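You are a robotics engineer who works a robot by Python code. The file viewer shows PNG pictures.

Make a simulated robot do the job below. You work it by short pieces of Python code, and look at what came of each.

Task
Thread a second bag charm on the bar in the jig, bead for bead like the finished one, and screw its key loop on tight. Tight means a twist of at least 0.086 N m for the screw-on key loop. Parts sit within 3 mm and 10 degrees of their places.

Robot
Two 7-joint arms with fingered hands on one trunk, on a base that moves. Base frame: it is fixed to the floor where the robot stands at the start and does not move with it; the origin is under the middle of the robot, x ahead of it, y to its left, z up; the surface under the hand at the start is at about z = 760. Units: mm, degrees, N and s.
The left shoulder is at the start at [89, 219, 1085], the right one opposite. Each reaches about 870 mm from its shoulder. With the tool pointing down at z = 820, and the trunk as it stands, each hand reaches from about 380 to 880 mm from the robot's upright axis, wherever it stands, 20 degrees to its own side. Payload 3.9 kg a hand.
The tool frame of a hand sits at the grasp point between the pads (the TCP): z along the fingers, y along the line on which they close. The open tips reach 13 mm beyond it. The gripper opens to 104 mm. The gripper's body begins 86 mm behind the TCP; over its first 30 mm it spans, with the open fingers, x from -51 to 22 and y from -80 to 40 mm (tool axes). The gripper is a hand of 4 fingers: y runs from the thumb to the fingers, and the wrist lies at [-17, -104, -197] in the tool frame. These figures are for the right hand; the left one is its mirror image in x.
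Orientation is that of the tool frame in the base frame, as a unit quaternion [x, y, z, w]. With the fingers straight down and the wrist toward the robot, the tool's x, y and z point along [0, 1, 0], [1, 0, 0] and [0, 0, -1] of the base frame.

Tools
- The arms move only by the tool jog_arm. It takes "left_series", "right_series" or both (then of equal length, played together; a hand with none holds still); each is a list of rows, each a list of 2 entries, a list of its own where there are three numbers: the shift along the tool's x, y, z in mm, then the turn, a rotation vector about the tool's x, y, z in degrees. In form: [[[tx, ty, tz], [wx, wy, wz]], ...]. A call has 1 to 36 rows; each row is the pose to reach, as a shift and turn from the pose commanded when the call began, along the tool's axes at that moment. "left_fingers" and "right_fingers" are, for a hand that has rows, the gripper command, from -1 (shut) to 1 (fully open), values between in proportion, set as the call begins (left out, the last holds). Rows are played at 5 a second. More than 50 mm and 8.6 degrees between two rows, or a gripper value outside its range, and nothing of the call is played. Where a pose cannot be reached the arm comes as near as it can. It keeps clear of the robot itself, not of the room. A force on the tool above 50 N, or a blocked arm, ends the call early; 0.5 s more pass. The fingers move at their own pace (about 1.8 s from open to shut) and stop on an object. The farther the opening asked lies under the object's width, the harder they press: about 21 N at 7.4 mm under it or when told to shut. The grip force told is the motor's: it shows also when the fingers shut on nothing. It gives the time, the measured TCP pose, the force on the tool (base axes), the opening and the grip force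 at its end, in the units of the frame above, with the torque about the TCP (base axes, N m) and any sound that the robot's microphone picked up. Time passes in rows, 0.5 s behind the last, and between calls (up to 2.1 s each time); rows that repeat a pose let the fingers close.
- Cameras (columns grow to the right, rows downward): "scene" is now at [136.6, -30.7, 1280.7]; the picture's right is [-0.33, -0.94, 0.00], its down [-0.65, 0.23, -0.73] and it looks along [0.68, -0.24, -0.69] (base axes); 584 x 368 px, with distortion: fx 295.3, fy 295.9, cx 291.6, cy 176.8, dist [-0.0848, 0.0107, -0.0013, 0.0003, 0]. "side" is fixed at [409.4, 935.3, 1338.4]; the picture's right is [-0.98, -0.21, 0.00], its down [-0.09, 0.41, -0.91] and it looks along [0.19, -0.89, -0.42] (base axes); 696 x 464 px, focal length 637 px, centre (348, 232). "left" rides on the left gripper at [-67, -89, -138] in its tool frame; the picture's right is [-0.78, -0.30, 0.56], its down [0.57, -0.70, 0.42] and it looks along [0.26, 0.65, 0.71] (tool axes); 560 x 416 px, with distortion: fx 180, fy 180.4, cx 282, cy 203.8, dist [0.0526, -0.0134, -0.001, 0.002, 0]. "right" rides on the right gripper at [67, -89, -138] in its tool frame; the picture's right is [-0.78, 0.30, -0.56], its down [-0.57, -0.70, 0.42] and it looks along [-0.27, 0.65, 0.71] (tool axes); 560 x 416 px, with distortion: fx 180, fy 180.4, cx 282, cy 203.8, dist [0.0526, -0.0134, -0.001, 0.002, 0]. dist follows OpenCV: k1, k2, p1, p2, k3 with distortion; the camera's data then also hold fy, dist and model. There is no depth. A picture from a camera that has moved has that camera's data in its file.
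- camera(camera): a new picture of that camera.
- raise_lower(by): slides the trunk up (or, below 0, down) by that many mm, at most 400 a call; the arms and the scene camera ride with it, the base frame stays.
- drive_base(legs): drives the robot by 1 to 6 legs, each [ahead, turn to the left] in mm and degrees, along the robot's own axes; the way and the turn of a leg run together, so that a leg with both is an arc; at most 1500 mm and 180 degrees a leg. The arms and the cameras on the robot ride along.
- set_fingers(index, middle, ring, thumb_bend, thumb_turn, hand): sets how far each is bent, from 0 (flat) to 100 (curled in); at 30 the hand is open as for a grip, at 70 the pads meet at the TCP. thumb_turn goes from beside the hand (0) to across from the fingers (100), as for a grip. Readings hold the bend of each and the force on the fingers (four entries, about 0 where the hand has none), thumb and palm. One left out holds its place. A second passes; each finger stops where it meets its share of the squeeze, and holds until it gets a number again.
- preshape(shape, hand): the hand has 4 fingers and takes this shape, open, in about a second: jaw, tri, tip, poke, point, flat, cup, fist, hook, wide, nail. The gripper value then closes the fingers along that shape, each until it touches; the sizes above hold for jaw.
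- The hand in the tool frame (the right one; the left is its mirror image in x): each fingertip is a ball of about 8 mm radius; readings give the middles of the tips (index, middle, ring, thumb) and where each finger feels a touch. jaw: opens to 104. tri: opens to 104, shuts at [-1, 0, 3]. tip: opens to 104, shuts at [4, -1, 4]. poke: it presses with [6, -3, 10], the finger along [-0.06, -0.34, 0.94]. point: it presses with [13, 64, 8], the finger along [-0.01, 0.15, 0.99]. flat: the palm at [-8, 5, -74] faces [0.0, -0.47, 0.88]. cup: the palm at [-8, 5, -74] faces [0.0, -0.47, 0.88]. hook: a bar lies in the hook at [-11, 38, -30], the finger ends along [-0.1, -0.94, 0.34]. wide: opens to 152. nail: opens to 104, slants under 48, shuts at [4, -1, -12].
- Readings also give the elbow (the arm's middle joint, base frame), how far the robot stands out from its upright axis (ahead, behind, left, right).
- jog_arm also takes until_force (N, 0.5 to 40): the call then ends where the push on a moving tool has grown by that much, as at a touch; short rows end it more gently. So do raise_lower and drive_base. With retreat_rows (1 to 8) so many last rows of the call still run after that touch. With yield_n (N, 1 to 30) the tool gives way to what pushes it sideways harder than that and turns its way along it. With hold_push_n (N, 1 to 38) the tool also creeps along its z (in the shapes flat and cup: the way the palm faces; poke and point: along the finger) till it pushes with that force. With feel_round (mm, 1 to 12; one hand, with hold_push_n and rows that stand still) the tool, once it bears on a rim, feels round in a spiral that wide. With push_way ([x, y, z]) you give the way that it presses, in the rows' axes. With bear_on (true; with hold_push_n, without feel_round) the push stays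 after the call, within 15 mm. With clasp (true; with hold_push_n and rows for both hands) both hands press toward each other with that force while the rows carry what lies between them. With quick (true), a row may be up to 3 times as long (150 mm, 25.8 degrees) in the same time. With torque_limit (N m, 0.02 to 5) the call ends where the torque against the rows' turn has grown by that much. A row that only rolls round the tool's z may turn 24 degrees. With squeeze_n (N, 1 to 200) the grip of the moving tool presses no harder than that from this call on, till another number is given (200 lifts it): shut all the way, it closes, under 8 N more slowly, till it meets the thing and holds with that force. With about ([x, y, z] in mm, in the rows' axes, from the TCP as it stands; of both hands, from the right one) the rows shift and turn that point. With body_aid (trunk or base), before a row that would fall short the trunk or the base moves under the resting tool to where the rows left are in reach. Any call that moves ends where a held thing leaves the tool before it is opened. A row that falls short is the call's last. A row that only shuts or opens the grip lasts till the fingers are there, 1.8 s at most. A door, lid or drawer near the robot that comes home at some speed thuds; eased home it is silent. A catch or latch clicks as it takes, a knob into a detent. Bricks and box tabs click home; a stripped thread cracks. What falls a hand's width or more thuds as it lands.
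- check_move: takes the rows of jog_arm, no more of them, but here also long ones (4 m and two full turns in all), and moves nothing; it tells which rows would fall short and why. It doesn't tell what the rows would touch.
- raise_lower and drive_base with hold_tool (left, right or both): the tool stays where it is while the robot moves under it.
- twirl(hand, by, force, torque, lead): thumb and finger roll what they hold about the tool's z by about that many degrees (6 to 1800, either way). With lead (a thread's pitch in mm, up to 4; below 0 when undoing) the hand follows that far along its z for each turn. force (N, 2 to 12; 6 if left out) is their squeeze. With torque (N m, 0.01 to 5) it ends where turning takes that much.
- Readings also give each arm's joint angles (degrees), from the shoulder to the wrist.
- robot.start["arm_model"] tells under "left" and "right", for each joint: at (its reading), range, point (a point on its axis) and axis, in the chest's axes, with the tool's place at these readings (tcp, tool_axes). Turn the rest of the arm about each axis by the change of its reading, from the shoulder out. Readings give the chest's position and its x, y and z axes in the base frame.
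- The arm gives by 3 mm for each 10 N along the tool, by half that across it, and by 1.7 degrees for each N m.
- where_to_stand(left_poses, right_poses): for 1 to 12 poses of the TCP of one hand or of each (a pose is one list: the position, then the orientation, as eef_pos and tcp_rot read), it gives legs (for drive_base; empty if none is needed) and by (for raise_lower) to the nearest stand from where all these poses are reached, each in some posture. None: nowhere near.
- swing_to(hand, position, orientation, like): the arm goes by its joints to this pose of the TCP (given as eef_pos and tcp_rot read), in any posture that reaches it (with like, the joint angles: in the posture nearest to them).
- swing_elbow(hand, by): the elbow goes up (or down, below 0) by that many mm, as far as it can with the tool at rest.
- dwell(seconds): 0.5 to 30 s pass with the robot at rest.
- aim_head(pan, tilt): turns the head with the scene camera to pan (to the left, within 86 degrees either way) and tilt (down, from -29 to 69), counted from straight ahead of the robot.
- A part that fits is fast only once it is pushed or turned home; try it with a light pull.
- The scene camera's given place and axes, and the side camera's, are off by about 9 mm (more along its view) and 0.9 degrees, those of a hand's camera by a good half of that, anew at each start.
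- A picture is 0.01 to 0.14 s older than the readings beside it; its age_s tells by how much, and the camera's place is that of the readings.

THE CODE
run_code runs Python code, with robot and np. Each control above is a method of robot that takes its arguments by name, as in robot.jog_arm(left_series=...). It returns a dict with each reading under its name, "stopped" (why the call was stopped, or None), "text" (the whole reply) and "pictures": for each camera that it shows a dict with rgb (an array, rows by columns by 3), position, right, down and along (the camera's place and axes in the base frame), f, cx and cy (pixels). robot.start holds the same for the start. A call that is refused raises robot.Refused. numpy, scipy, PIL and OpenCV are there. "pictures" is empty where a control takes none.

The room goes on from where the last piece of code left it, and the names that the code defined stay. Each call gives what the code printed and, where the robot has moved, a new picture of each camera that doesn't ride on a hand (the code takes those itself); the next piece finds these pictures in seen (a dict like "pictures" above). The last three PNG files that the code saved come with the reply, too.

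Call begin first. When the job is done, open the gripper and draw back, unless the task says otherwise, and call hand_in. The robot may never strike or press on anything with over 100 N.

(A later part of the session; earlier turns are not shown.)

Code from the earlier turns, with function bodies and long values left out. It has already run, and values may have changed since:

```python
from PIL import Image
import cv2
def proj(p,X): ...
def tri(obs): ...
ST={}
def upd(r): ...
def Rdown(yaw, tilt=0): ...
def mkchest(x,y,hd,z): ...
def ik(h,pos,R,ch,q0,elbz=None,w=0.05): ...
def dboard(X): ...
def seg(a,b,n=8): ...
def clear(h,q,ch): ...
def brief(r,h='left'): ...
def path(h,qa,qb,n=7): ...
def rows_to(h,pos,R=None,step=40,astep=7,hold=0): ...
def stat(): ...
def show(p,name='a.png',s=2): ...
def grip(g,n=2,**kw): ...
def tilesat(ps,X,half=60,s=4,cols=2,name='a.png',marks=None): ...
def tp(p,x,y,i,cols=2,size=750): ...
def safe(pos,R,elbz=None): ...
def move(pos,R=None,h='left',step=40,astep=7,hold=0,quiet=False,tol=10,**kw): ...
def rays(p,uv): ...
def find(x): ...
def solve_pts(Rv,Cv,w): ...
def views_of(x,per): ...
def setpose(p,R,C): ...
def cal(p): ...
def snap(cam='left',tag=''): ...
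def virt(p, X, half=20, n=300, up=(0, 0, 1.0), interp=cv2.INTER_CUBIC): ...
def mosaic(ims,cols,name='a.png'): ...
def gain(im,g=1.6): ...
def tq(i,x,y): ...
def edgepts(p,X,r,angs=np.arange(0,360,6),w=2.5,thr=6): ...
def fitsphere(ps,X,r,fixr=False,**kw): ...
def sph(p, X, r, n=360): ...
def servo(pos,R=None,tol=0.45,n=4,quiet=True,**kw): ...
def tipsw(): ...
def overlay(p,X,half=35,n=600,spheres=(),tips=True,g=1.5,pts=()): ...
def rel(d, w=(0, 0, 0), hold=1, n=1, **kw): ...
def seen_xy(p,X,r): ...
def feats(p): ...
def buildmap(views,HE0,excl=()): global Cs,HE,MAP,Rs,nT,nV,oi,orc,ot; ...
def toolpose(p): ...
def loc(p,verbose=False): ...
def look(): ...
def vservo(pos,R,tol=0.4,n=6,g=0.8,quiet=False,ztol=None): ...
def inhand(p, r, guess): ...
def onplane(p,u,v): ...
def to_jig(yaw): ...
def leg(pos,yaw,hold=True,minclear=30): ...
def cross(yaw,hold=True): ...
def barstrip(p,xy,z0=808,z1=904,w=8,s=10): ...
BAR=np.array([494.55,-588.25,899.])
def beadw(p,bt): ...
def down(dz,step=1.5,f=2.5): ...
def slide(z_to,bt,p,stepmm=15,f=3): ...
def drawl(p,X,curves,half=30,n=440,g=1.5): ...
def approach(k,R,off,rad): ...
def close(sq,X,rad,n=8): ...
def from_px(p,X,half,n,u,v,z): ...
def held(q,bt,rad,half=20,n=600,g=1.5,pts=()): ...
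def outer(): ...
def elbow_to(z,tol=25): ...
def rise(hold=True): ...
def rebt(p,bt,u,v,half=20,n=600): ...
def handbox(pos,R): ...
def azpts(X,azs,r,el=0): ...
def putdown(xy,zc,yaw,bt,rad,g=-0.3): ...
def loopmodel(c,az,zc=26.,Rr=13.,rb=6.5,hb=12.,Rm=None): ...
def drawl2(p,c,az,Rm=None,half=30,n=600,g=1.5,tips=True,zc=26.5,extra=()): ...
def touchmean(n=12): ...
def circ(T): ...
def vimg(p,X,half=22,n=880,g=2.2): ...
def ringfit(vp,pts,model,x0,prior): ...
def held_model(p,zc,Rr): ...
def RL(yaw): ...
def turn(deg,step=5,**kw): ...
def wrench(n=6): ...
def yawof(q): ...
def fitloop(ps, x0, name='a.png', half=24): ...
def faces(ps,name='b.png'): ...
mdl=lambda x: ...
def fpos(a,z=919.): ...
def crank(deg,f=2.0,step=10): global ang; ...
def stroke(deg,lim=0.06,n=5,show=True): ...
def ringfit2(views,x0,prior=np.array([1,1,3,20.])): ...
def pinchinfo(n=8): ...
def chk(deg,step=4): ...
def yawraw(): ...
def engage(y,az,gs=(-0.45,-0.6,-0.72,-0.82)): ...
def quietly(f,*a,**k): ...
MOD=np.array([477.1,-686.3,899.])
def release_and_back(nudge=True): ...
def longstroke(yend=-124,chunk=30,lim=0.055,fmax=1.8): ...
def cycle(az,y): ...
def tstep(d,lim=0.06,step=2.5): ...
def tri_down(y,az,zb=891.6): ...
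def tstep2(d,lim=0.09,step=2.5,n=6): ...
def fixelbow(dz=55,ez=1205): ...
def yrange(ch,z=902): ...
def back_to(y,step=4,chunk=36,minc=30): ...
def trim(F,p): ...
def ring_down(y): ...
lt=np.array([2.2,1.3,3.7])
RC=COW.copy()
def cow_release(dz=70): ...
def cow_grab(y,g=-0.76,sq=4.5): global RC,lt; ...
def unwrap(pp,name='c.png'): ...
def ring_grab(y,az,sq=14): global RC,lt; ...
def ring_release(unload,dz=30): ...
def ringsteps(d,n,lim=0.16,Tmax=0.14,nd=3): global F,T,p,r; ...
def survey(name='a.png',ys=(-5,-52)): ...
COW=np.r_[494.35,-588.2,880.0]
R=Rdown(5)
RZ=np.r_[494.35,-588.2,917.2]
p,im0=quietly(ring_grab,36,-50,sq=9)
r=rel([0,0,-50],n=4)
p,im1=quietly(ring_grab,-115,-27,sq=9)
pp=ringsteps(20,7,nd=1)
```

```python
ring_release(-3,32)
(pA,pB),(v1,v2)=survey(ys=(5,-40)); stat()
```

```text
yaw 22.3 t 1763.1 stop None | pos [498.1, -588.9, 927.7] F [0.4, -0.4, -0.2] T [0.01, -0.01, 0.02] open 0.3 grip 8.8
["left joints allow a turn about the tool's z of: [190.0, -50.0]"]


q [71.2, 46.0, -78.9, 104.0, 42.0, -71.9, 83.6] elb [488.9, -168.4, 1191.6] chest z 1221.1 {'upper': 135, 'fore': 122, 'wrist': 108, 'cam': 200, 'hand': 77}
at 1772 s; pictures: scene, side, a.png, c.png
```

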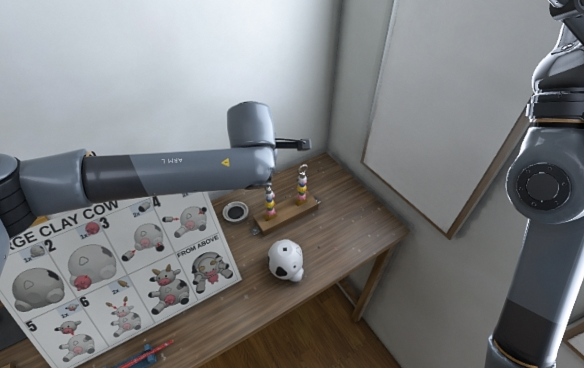

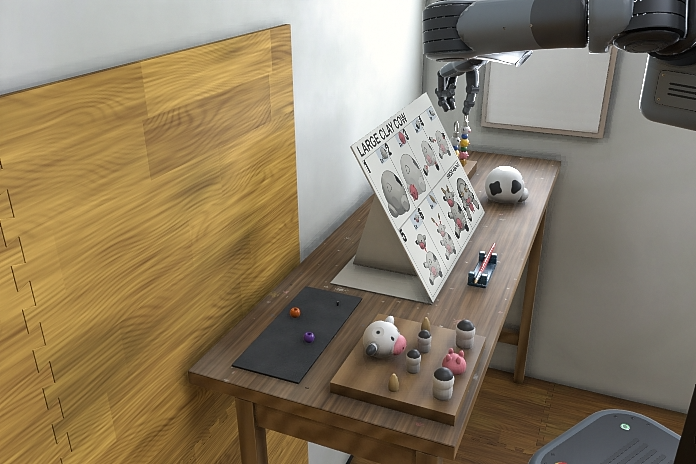

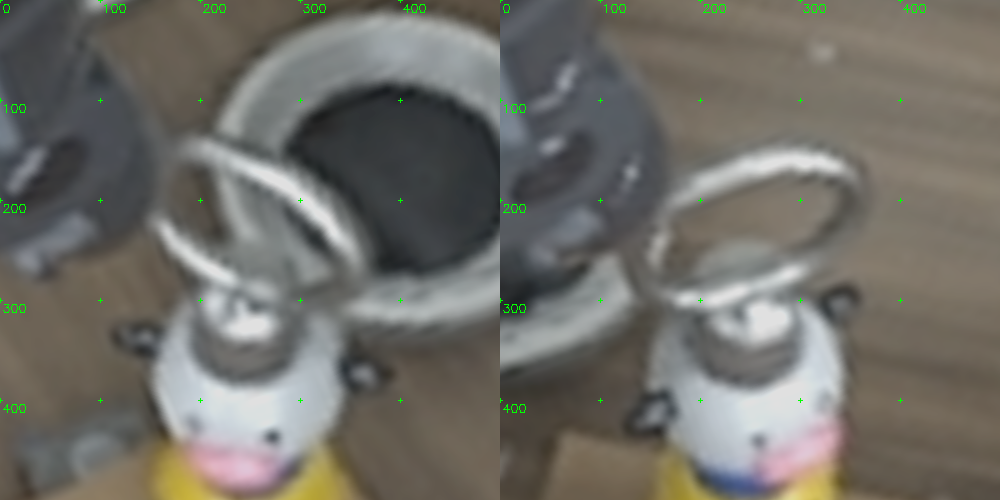

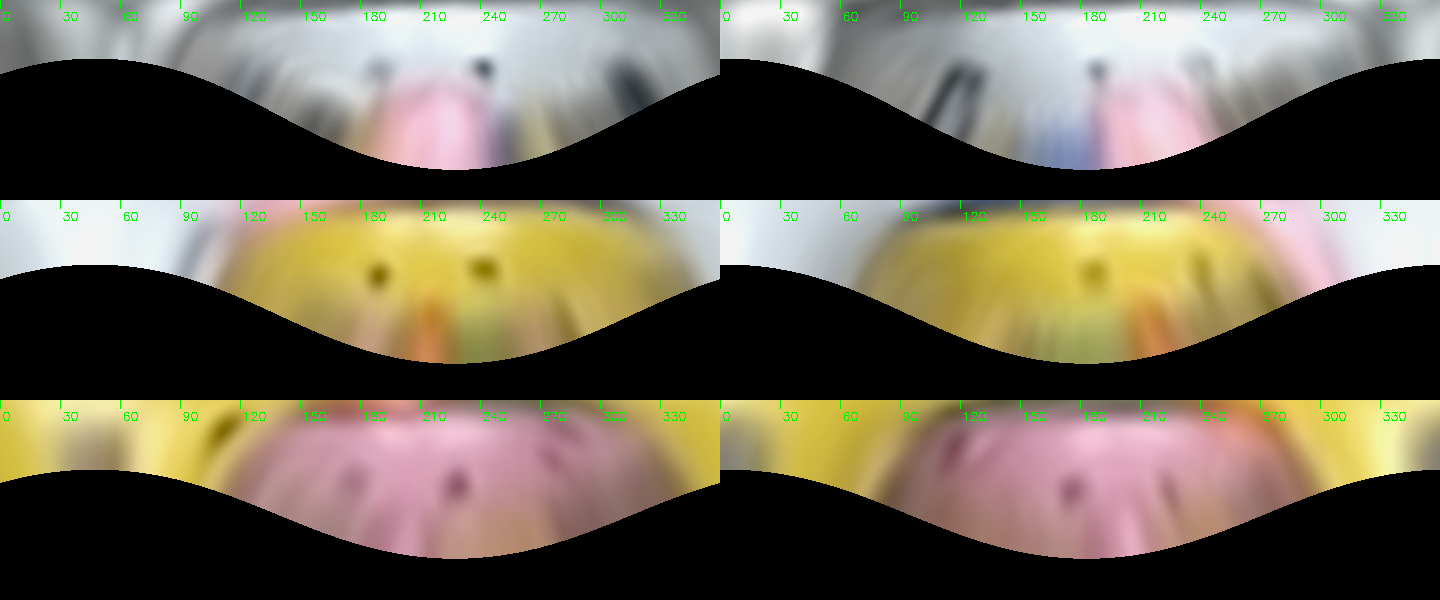

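```python
pC=look()
r=rel([-40,0,50],n=4)
r=upd(robot.preshape(shape='point',hand='left')); print(r['left_fingertips'],r['left_bend'])
pD=look(); print(pD['nin'])
Image.fromarray(np.hstack([gain(pC['rgb'],1.3),gain(pD['rgb'],1.3)])).resize((1680,624)).save('a.png')
```

```text
[[-13.2, 63.8, -1.3], [10.7, -7.3, -54.6], [30.1, -10.3, -54.6], [-20.9, 32.6, -27.1]] [29.0, 98.0, 96.0, 94.0, 82.0]
104
at 1775 s; pictures: scene, side, a.png
```

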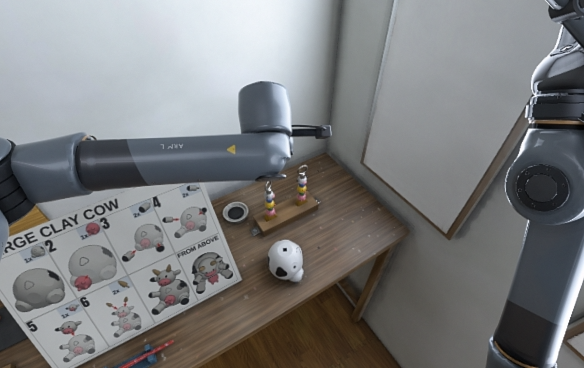

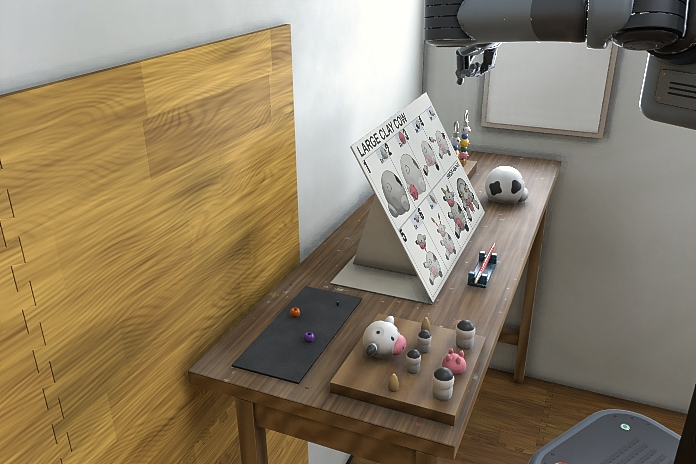

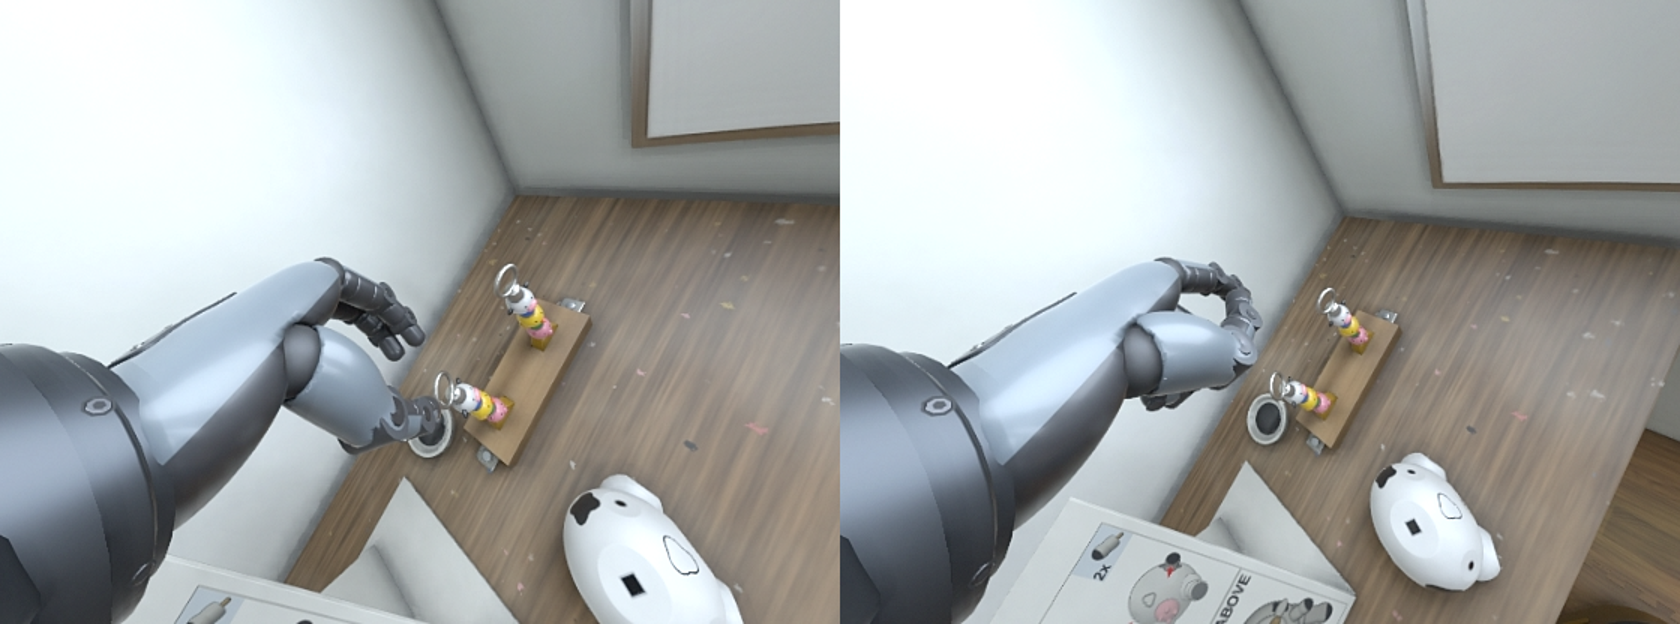

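```python
stat()
print(BAR,COW,RZ,MOD,RC,lt)
```

```text
q [75.1, 45.8, -76.0, 110.2, 45.9, -79.6, 86.2] elb [492.2, -177.5, 1211.7] chest z 1221.1 {'upper': 150, 'fore': 153, 'wrist': 152, 'cam': 249, 'hand': 120}
[ 494.55 -588.25  899.  ] [ 494.35 -588.2   880.  ] [ 494.35 -588.2   917.2 ] [ 477.1 -686.3  899. ] [ 494.35 -588.2   917.2 ] [ 1.6 -2.4 10.7]
at 1775 s; pictures: none, as the robot has not moved
```

```python
print(tri([(pC,630/1.5,584/1.5),(pD,(1413-840)/1.5,526/1.5)]))
p=look(); print(p['tcp'],p['nin'],ST['left_fingertips'],yawraw())
vp,im=vimg(p,np.r_[BAR[:2],860],half=70,n=800,g=1.2)
mosaic([im,cv2.resize(p['rgb'],(1077,800))],2,'a.png') if False else None
from PIL import Image
Image.fromarray(np.hstack([np.array(im),cv2.resize(p['rgb'],(1077,800),interpolation=cv2.INTER_CUBIC)])).save('a.png')
```

```text
(array([ 369.63, -529.06,  835.53]), [array([ 0.3, -0.5]), array([-0.3,  0.4])])
[ 455.34 -591.55 1010.82] 115 [[-13.2, 63.8, -1.3], [10.7, -7.3, -54.6], [30.1, -10.3, -54.6], [-20.9, 32.6, -27.1]] -39.84162716273125
at 1775 s; pictures: a.png
```

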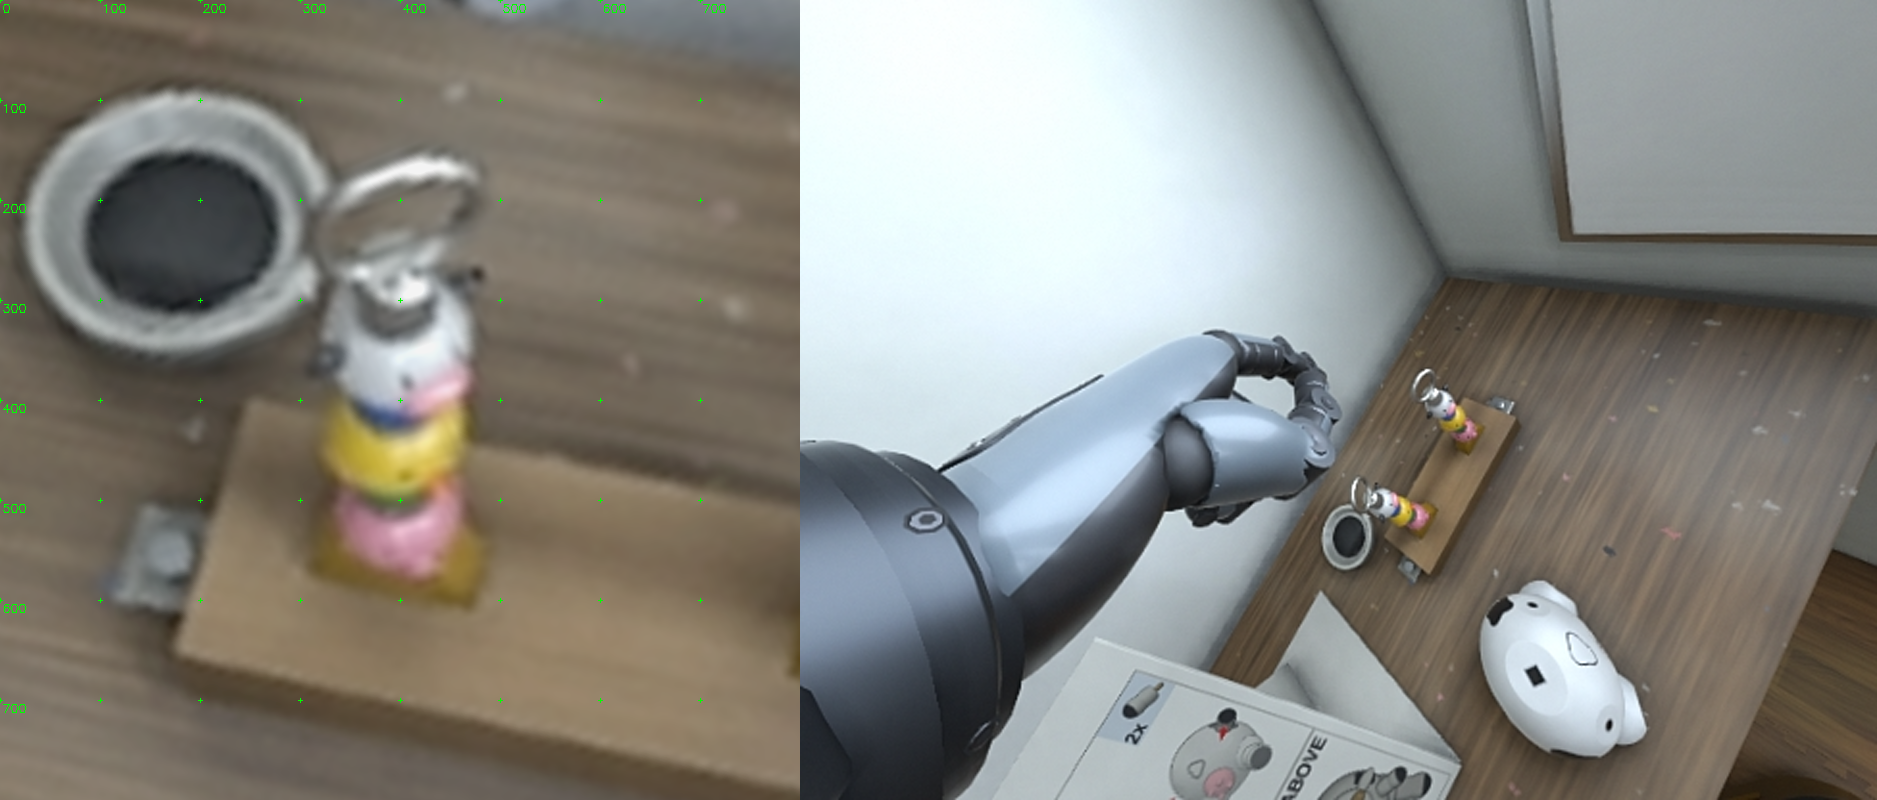

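```python
TIP=np.array([-13.2,63.8,-1.3]); AX=np.array([494.35,-588.2])
def tippos(az,rad,z): return np.r_[AX+rad*np.array([np.cos(np.radians(az)),np.sin(np.radians(az))]),z]
for y,t in [(5,18),(-5,18),(-15,18),(0,14)]:
    R=Rdown(y,t)
    for z in (940,850):
        P=tippos(178,30,z)-R.apply(TIP); e,mc,c,q=safe(P,R); print(y,t,z,P.round(),round(e,2),{k:int(v) for k,v in c.items()},np.round(q))
```

```text
5 18 940 [ 403. -579.  919.] 0.0 {'upper': 181, 'fore': 180, 'wrist': 186, 'cam': 291, 'hand': 97} [  87.   18. -102.   96.   52. -107.  146.]
5 18 850 [ 403. -579.  829.] 0.0 {'upper': 207, 'fore': 188, 'wrist': 158, 'cam': 266, 'hand': 90} [  92.    7. -120.   86.   62.  -91.  155.]
-5 18 940 [ 405. -569.  919.] 0.0 {'upper': 170, 'fore': 167, 'wrist': 171, 'cam': 277, 'hand': 91} [  85.   25. -103.  105.   43. -104.  141.]
-5 18 850 [ 405. -569.  829.] 0.0 {'upper': 189, 'fore': 171, 'wrist': 142, 'cam': 248, 'hand': 88} [  90.   14. -120.   95.   50.  -90.  153.]
-15 18 940 [ 410. -559.  919.] 0.0 {'upper': 161, 'fore': 155, 'wrist': 156, 'cam': 260, 'hand': 87} [  83.   31. -104.  112.   33.  -99.  135.]
-15 18 850 [ 410. -559.  829.] 0.0 {'upper': 176, 'fore': 154, 'wrist': 124, 'cam': 228, 'hand': 85} [  88.   20. -121.  101.   37.  -87.  149.]
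0 14 940 [ 403. -574.  923.] 0.0 {'upper': 171, 'fore': 171, 'wrist': 178, 'cam': 284, 'hand': 93} [  85.   24.  -99.  102.   49. -104.  142.]
0 14 850 [ 403. -574.  833.] 0.0 {'upper': 189, 'fore': 173, 'wrist': 149, 'cam': 257, 'hand': 89} [  89.   14. -116.   92.   55.  -90.  152.]
at 1775 s; pictures: none, as the robot has not moved
```

```python
RP=Rdown(-10,17)
r=move(tippos(178,60,1000)-RP.apply(TIP),RP,step=25,astep=5); stat()
r=move(tippos(178,45,900)-RP.apply(TIP),RP,step=12,until_force=3); stat()
p=look(); print(beadw(p,TIP),p['nin'],ST['left_fingertips'])
def show(p,z=850,half=50):
    vp,im=vimg(p,np.r_[AX,z],half=half,n=800,g=1.2)
    tw=beadw(p,np.array(ST['left_fingertips'][0])); u=proj(vp,tw); cv2.drawMarker(im,(int(u[0]),int(u[1])),(255,0,0),cv2.MARKER_CROSS,14,2)
    Image.fromarray(np.hstack([np.array(im),cv2.resize(p['rgb'],(1077,800),interpolation=cv2.INTER_CUBIC)])).save('a.png')
show(p,half=70)
```

```text
t 1777.3 stop None | pos [379.0, -561.0, 976.9] F [-0.4, 0.5, -0.8] T [-0.04, 0.0, -0.01] open 0.3 grip 0.0
q [76.5, 28.0, -88.5, 113.0, 33.8, -114.0, 128.9] elb [451.4, -254.6, 1180.3] chest z 1221.0 {'upper': 139, 'fore': 149, 'wrist': 208, 'cam': 312, 'hand': 117}
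t 1781.6 stop None | pos [389.7, -565.8, 883.9] F [0.4, 0.5, -0.5] T [-0.01, 0.05, 0.0] open 0.3 grip 0.0
q [74.4, 24.0, -100.1, 103.4, 30.2, -103.9, 135.2] elb [439.4, -261.3, 1158.7] chest z 1221.0 {'upper': 131, 'fore': 141, 'wrist': 166, 'cam': 271, 'hand': 94}
[ 447.29 -589.03  904.12] 57 [[-12.8, 62.7, 0.0], [11.4, -6.8, -56.2], [30.4, -9.9, -62.1], [-18.0, 29.9, -26.4]]
at 1782 s; pictures: scene, side, a.png
```

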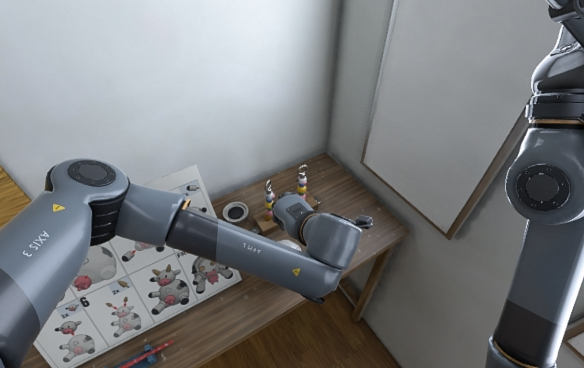

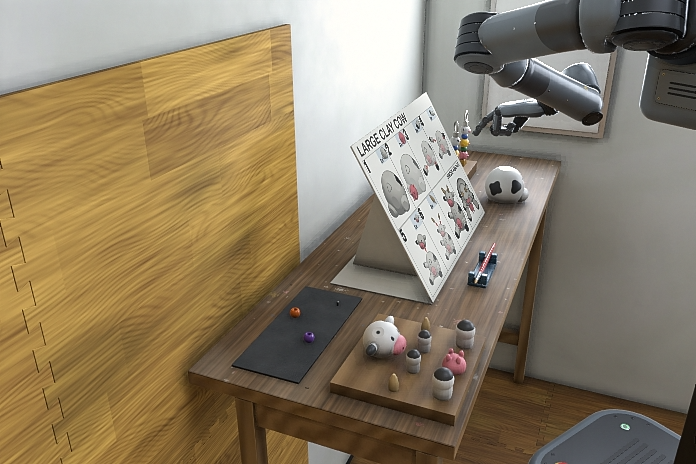

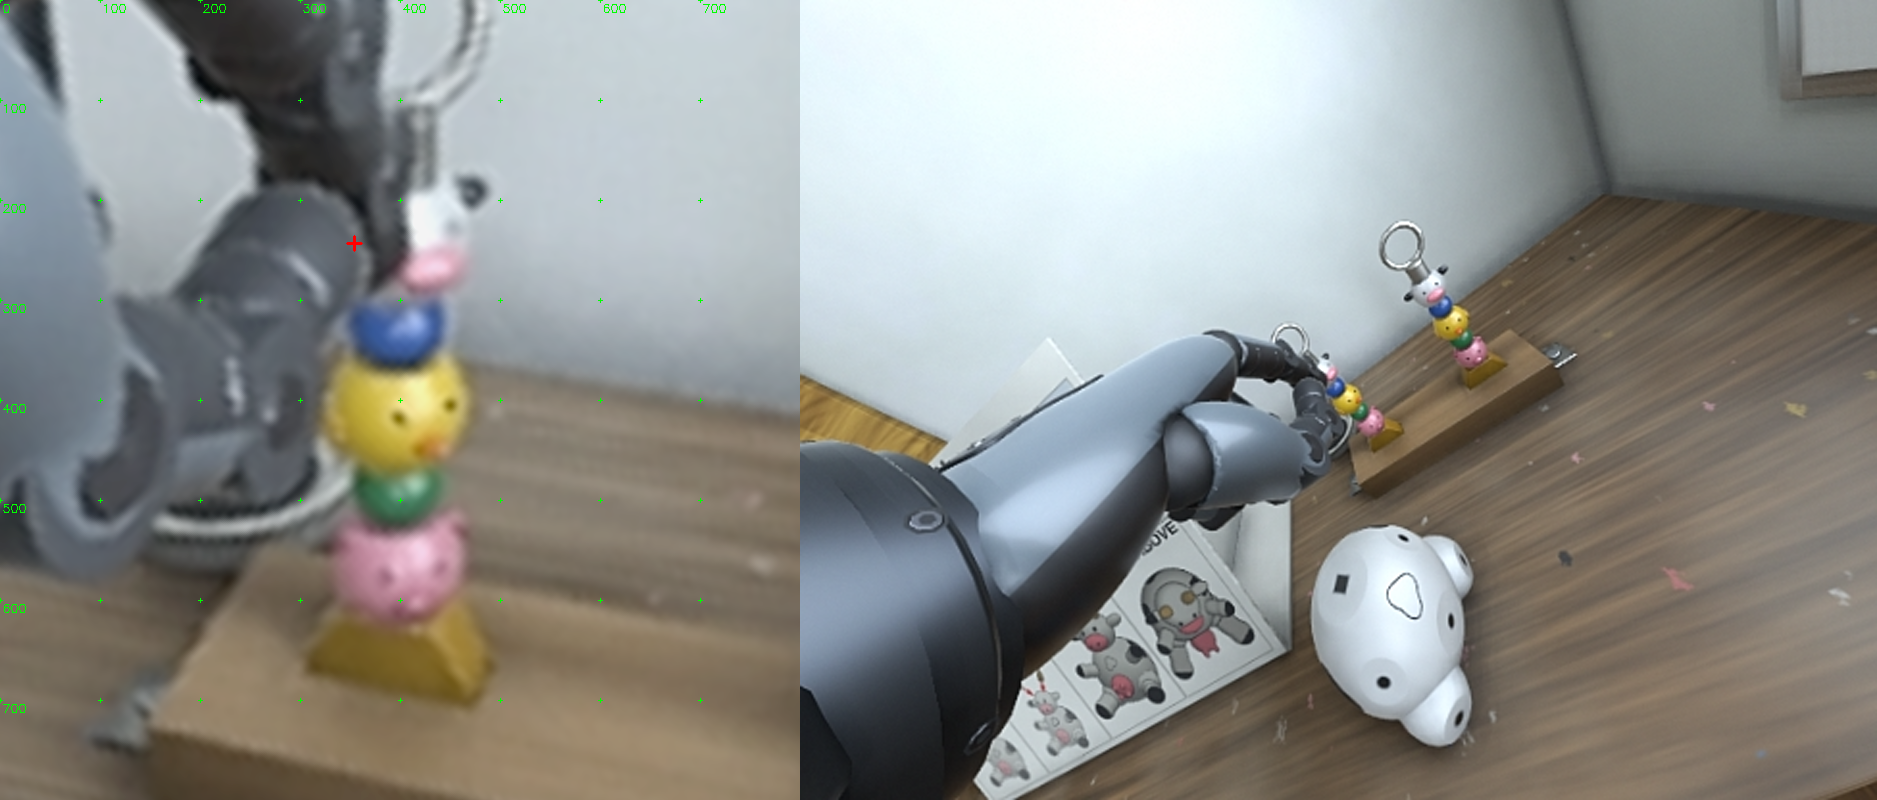

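```python
def tipw(p): return beadw(p,np.array(ST['left_fingertips'][0]))
def tiprel(p):
    t=tipw(p); d=t[:2]-AX; return np.degrees(np.arctan2(d[1],d[0]))%360,np.linalg.norm(d),t[2]
def tipto(az,rad,z,n=None,uf=2):
    global p,r
    e=tippos(az,rad,z)-tipw(p); r=rel(e,n=n or max(1,int(np.ceil(np.linalg.norm(e)/4))),until_force=uf)
    p=look(); print('tip az %.1f rad %.2f z %.1f'%tiprel(p),p['nin'],r['stopped'],ST['left_fingertips'][0],r['left_finger forces'],r.get('left_touch'),r['left_force'])
    assert not r['stopped']
tipto(176,36,870); show(p,half=70)
s=robot.camera(camera='side')['pictures']['side']['rgb']; Image.fromarray(cv2.resize(s[90:220,420:580],None,fx=6,fy=6,interpolation=cv2.INTER_CUBIC)).save('b.png')
```

```text
tip az 173.9 rad 34.39 z 868.3 40 None [-12.8, 62.7, 0.0] [0.0, 0.0, 0.0, 0.0, 0.0, 0.0] None [-0.2, 0.0, -0.1]
at 1784 s; pictures: scene, side, a.png, b.png
```

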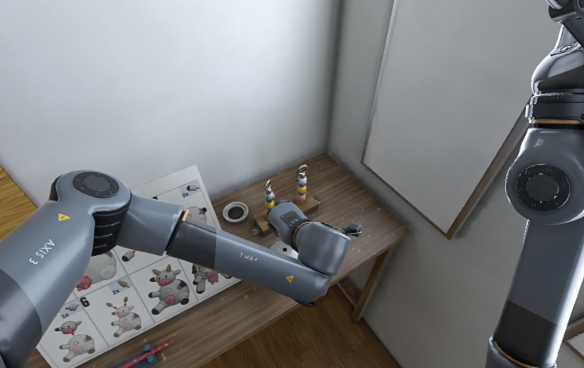

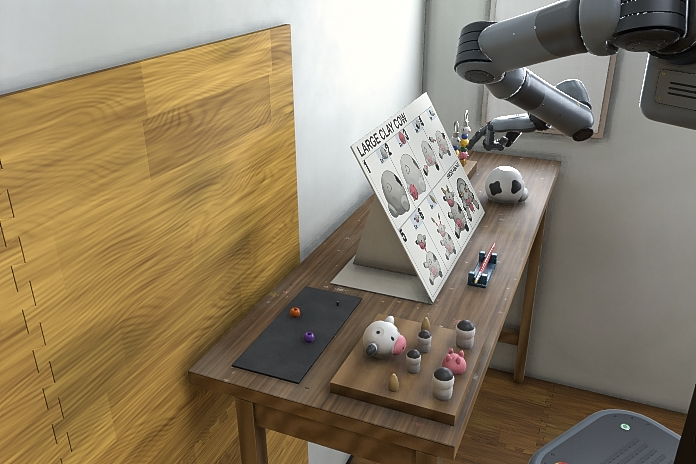

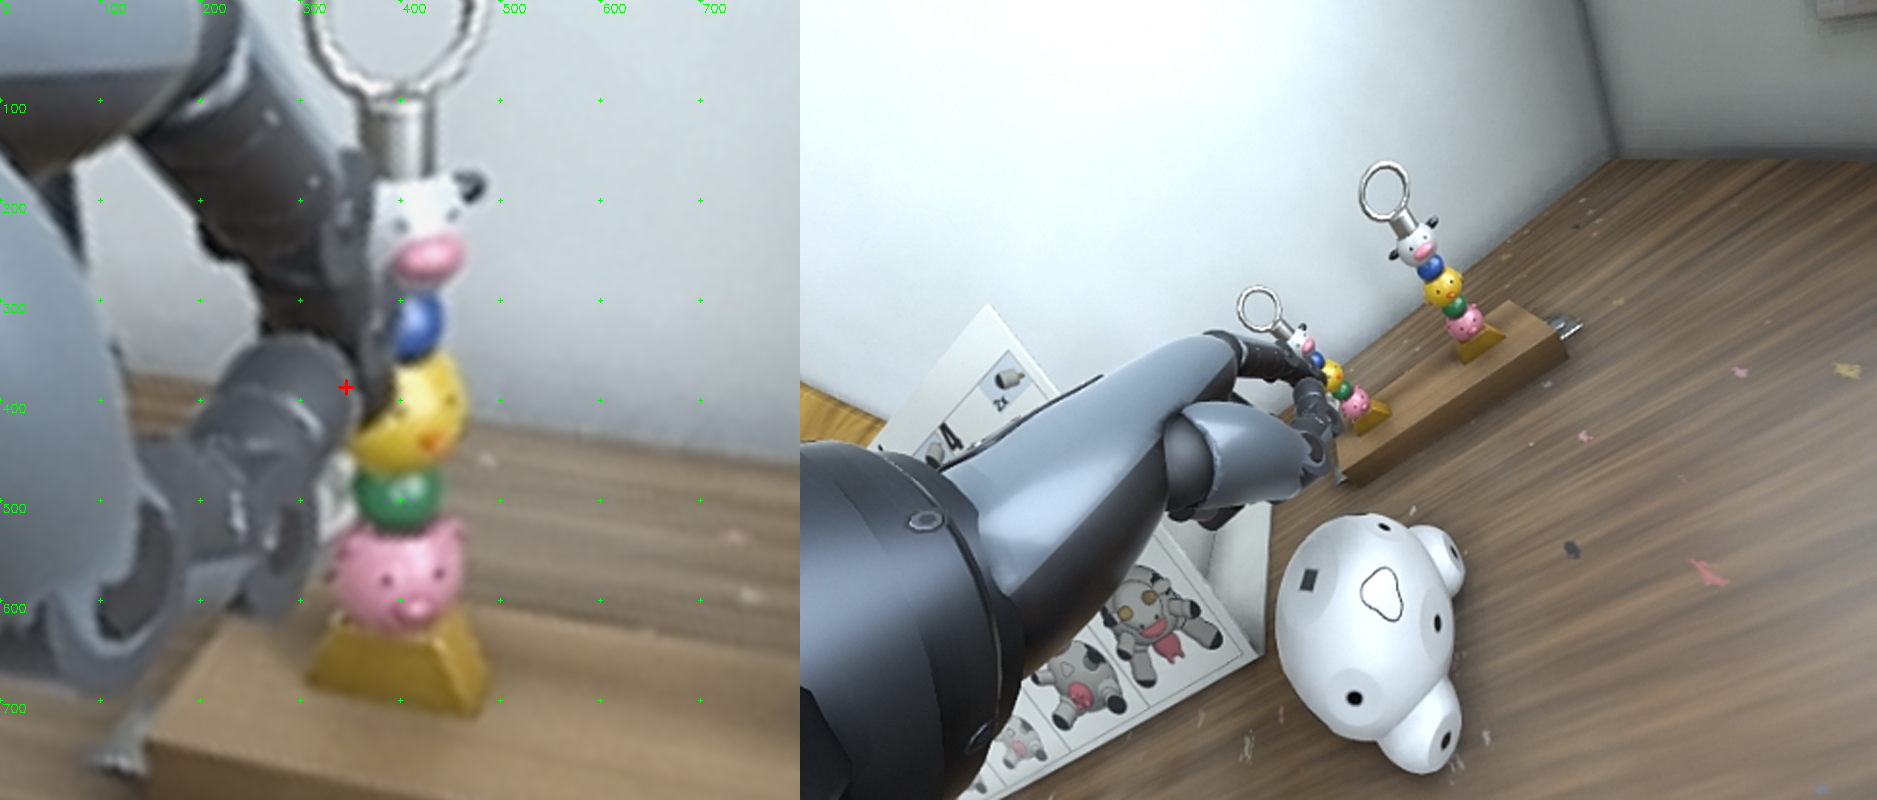

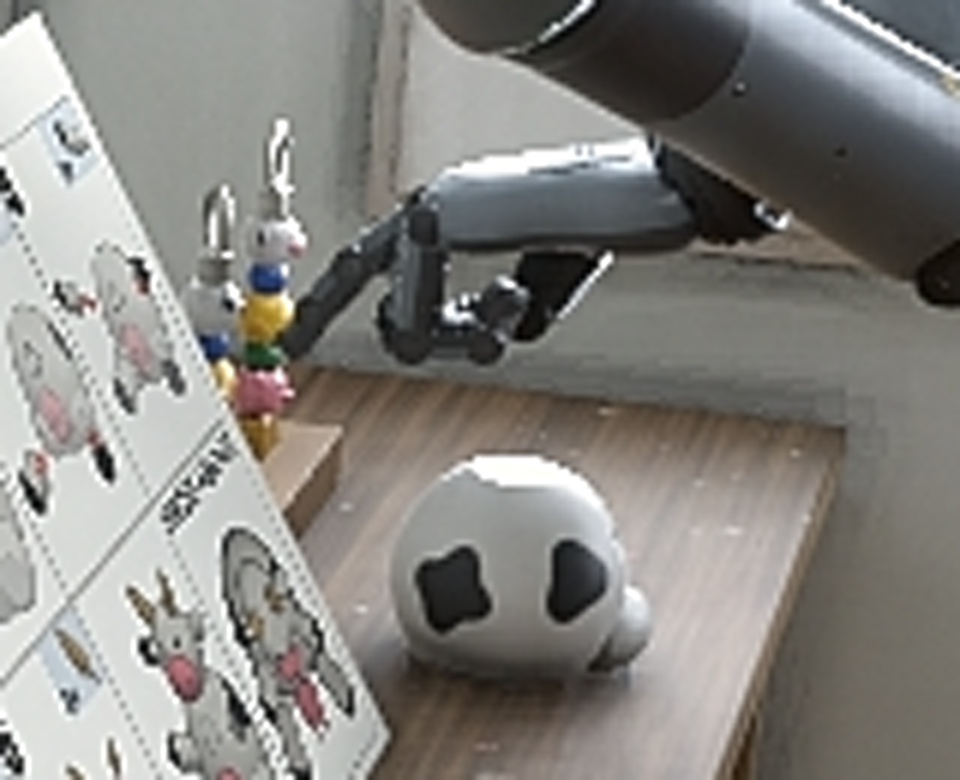

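```python
tipto(176,28,851); tipto(174,23,849.5); p0_=p; tipto(174,21,849.3)
def faces(pp,name='c.png'): mosaic([gain(sph(q,np.r_[AX,z],12.1,720),1.2) for z in (881,848.8,816.2) for q in pp],len(pp),name)
show(p,z=870,half=70); faces([p0_,p])
```

```text
tip az 175.8 rad 29.53 z 850.4 29 None [-12.8, 62.7, 0.0] [0.0, 0.0, 0.0, 0.1, 0.0, 0.0] None [0.0, 0.7, 0.1]
tip az 172.7 rad 21.24 z 850.2 33 None [-12.8, 62.7, 0.0] [0.1, 0.1, 0.0, 0.0, 0.0, 0.1] None [1.1, -0.3, 0.0]
tip az 174.9 rad 22.17 z 850.1 35 None [-12.8, 62.7, 0.0] [0.0, 0.0, 0.0, 0.0, 0.0, 0.0] None [0.2, -0.7, 0.7]
at 1787 s; pictures: scene, side, a.png, c.png
```

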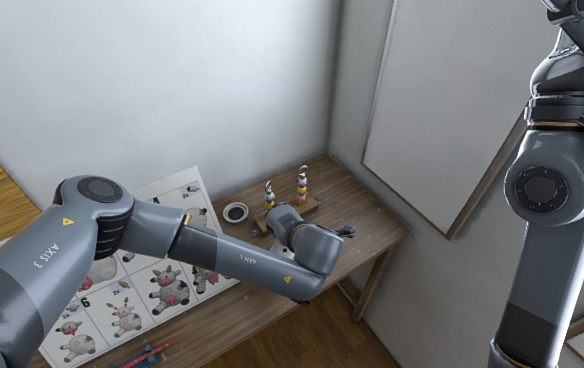

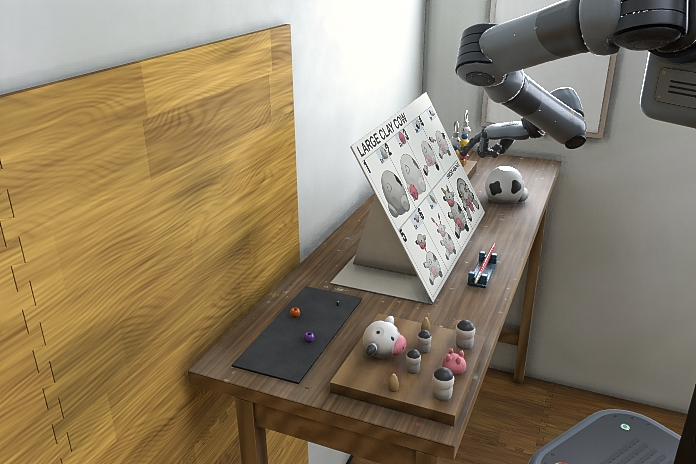

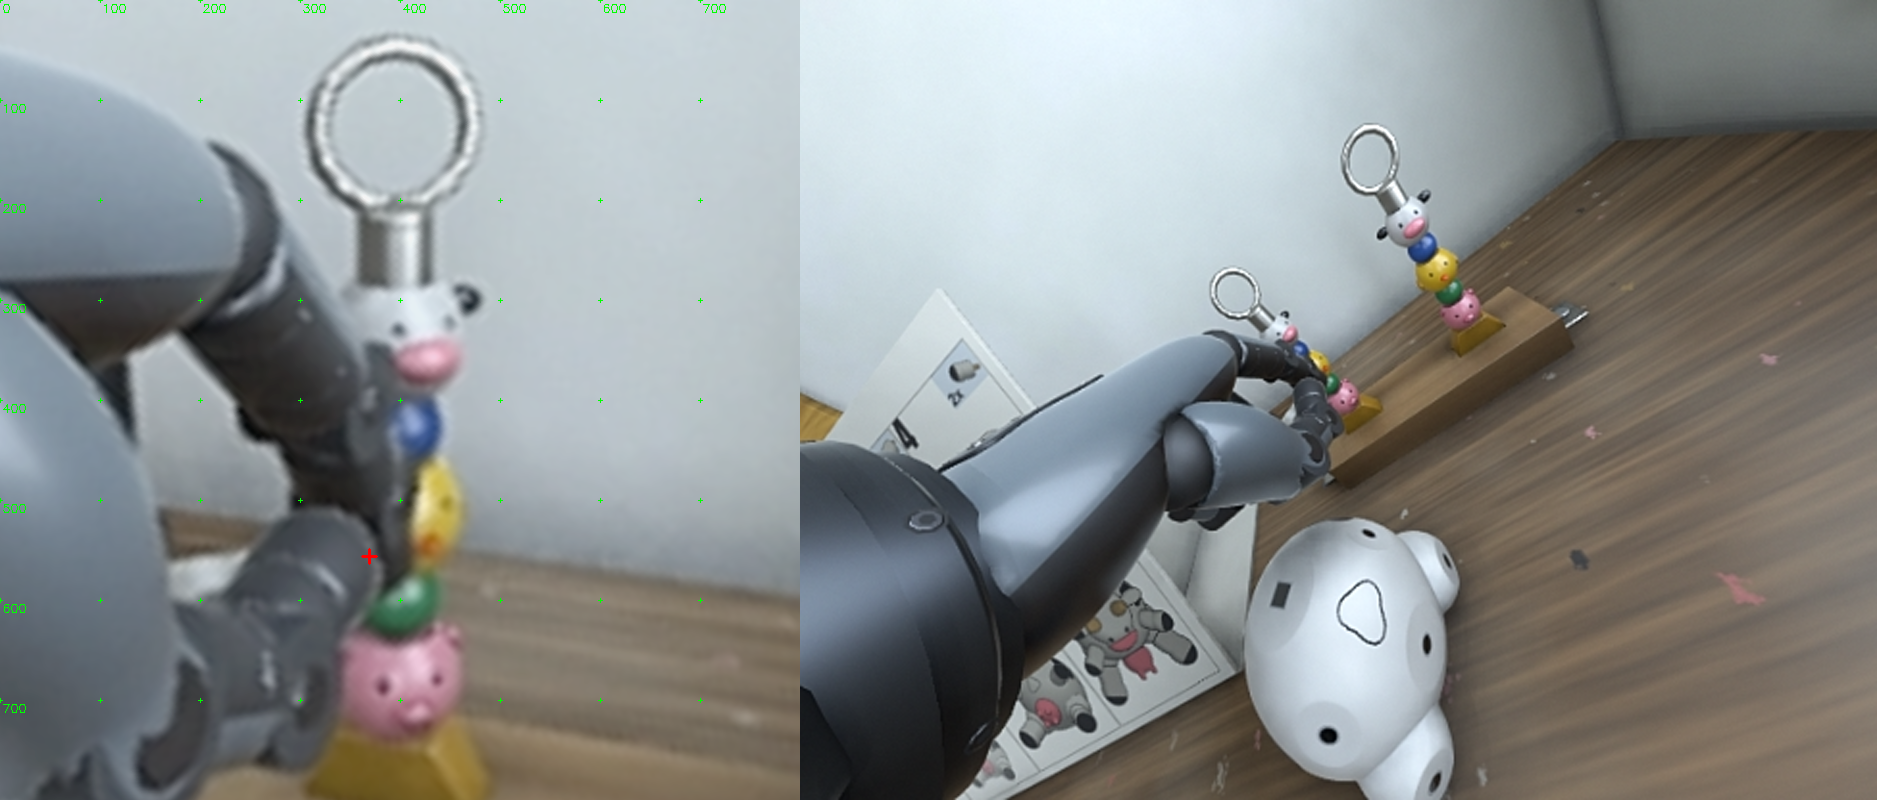

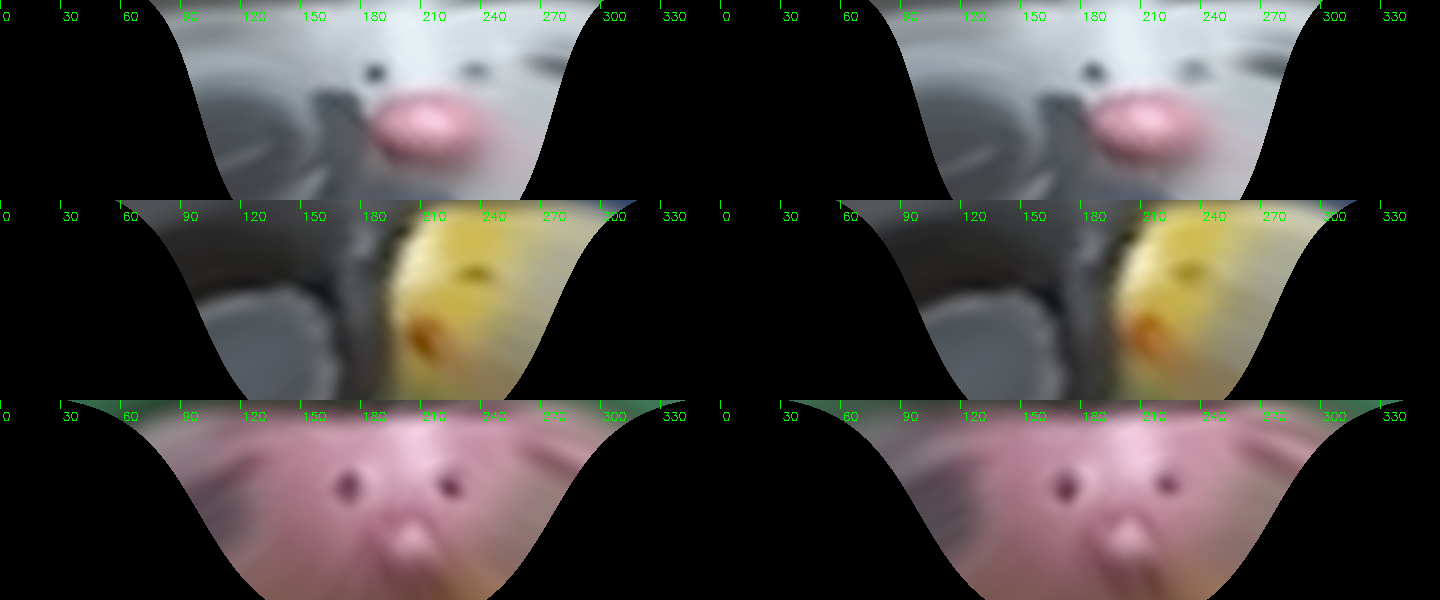

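```python
u=np.array([np.cos(np.radians(174)),np.sin(np.radians(174)),0])
for i in range(7):
    r=rel(-0.7*u+[0,0,-0.15*(i<3)]); ff=[r['left_finger forces'][0]]+[upd(robot.dwell(seconds=0.5))['left_finger forces'][0] for k in range(2)]
    p=look(); print(i,'az %.1f rad %.2f z %.1f'%tiprel(p),p['nin'],r['left_eef_pos'],ff,r.get('left_touch'),ST['left_fingertips'][0])
    if np.mean(ff)>0.15: break
show(p,z=870,half=70); faces([p0_,p])
```

```text
0 az 174.2 rad 21.60 z 849.9 24 [415.3, -563.5, 830.8] [0.0, 0.1, 0.0] None [-12.8, 62.7, 0.0]
1 az 172.8 rad 21.03 z 850.0 33 [416.8, -562.1, 831.0] [0.0, 0.0, 0.0] None [-12.8, 62.7, 0.0]
2 az 173.7 rad 19.93 z 850.5 42 [417.2, -562.9, 831.2] [0.1, 0.1, 0.1] None [-12.8, 62.7, 0.0]
3 az 174.9 rad 19.26 z 850.1 38 [419.2, -564.4, 831.5] [0.2, 0.0, 0.1] None [-12.8, 62.7, 0.0]
4 az 173.5 rad 18.61 z 850.2 31 [418.1, -564.1, 830.3] [0.1, 0.0, 0.1] None [-12.8, 62.7, 0.0]
5 az 175.6 rad 17.64 z 849.6 36 [419.3, -564.7, 831.0] [0.2, 0.2, 0.1] None [-12.8, 62.7, 0.0]
at 1796 s; pictures: scene, side, a.png, c.png
```

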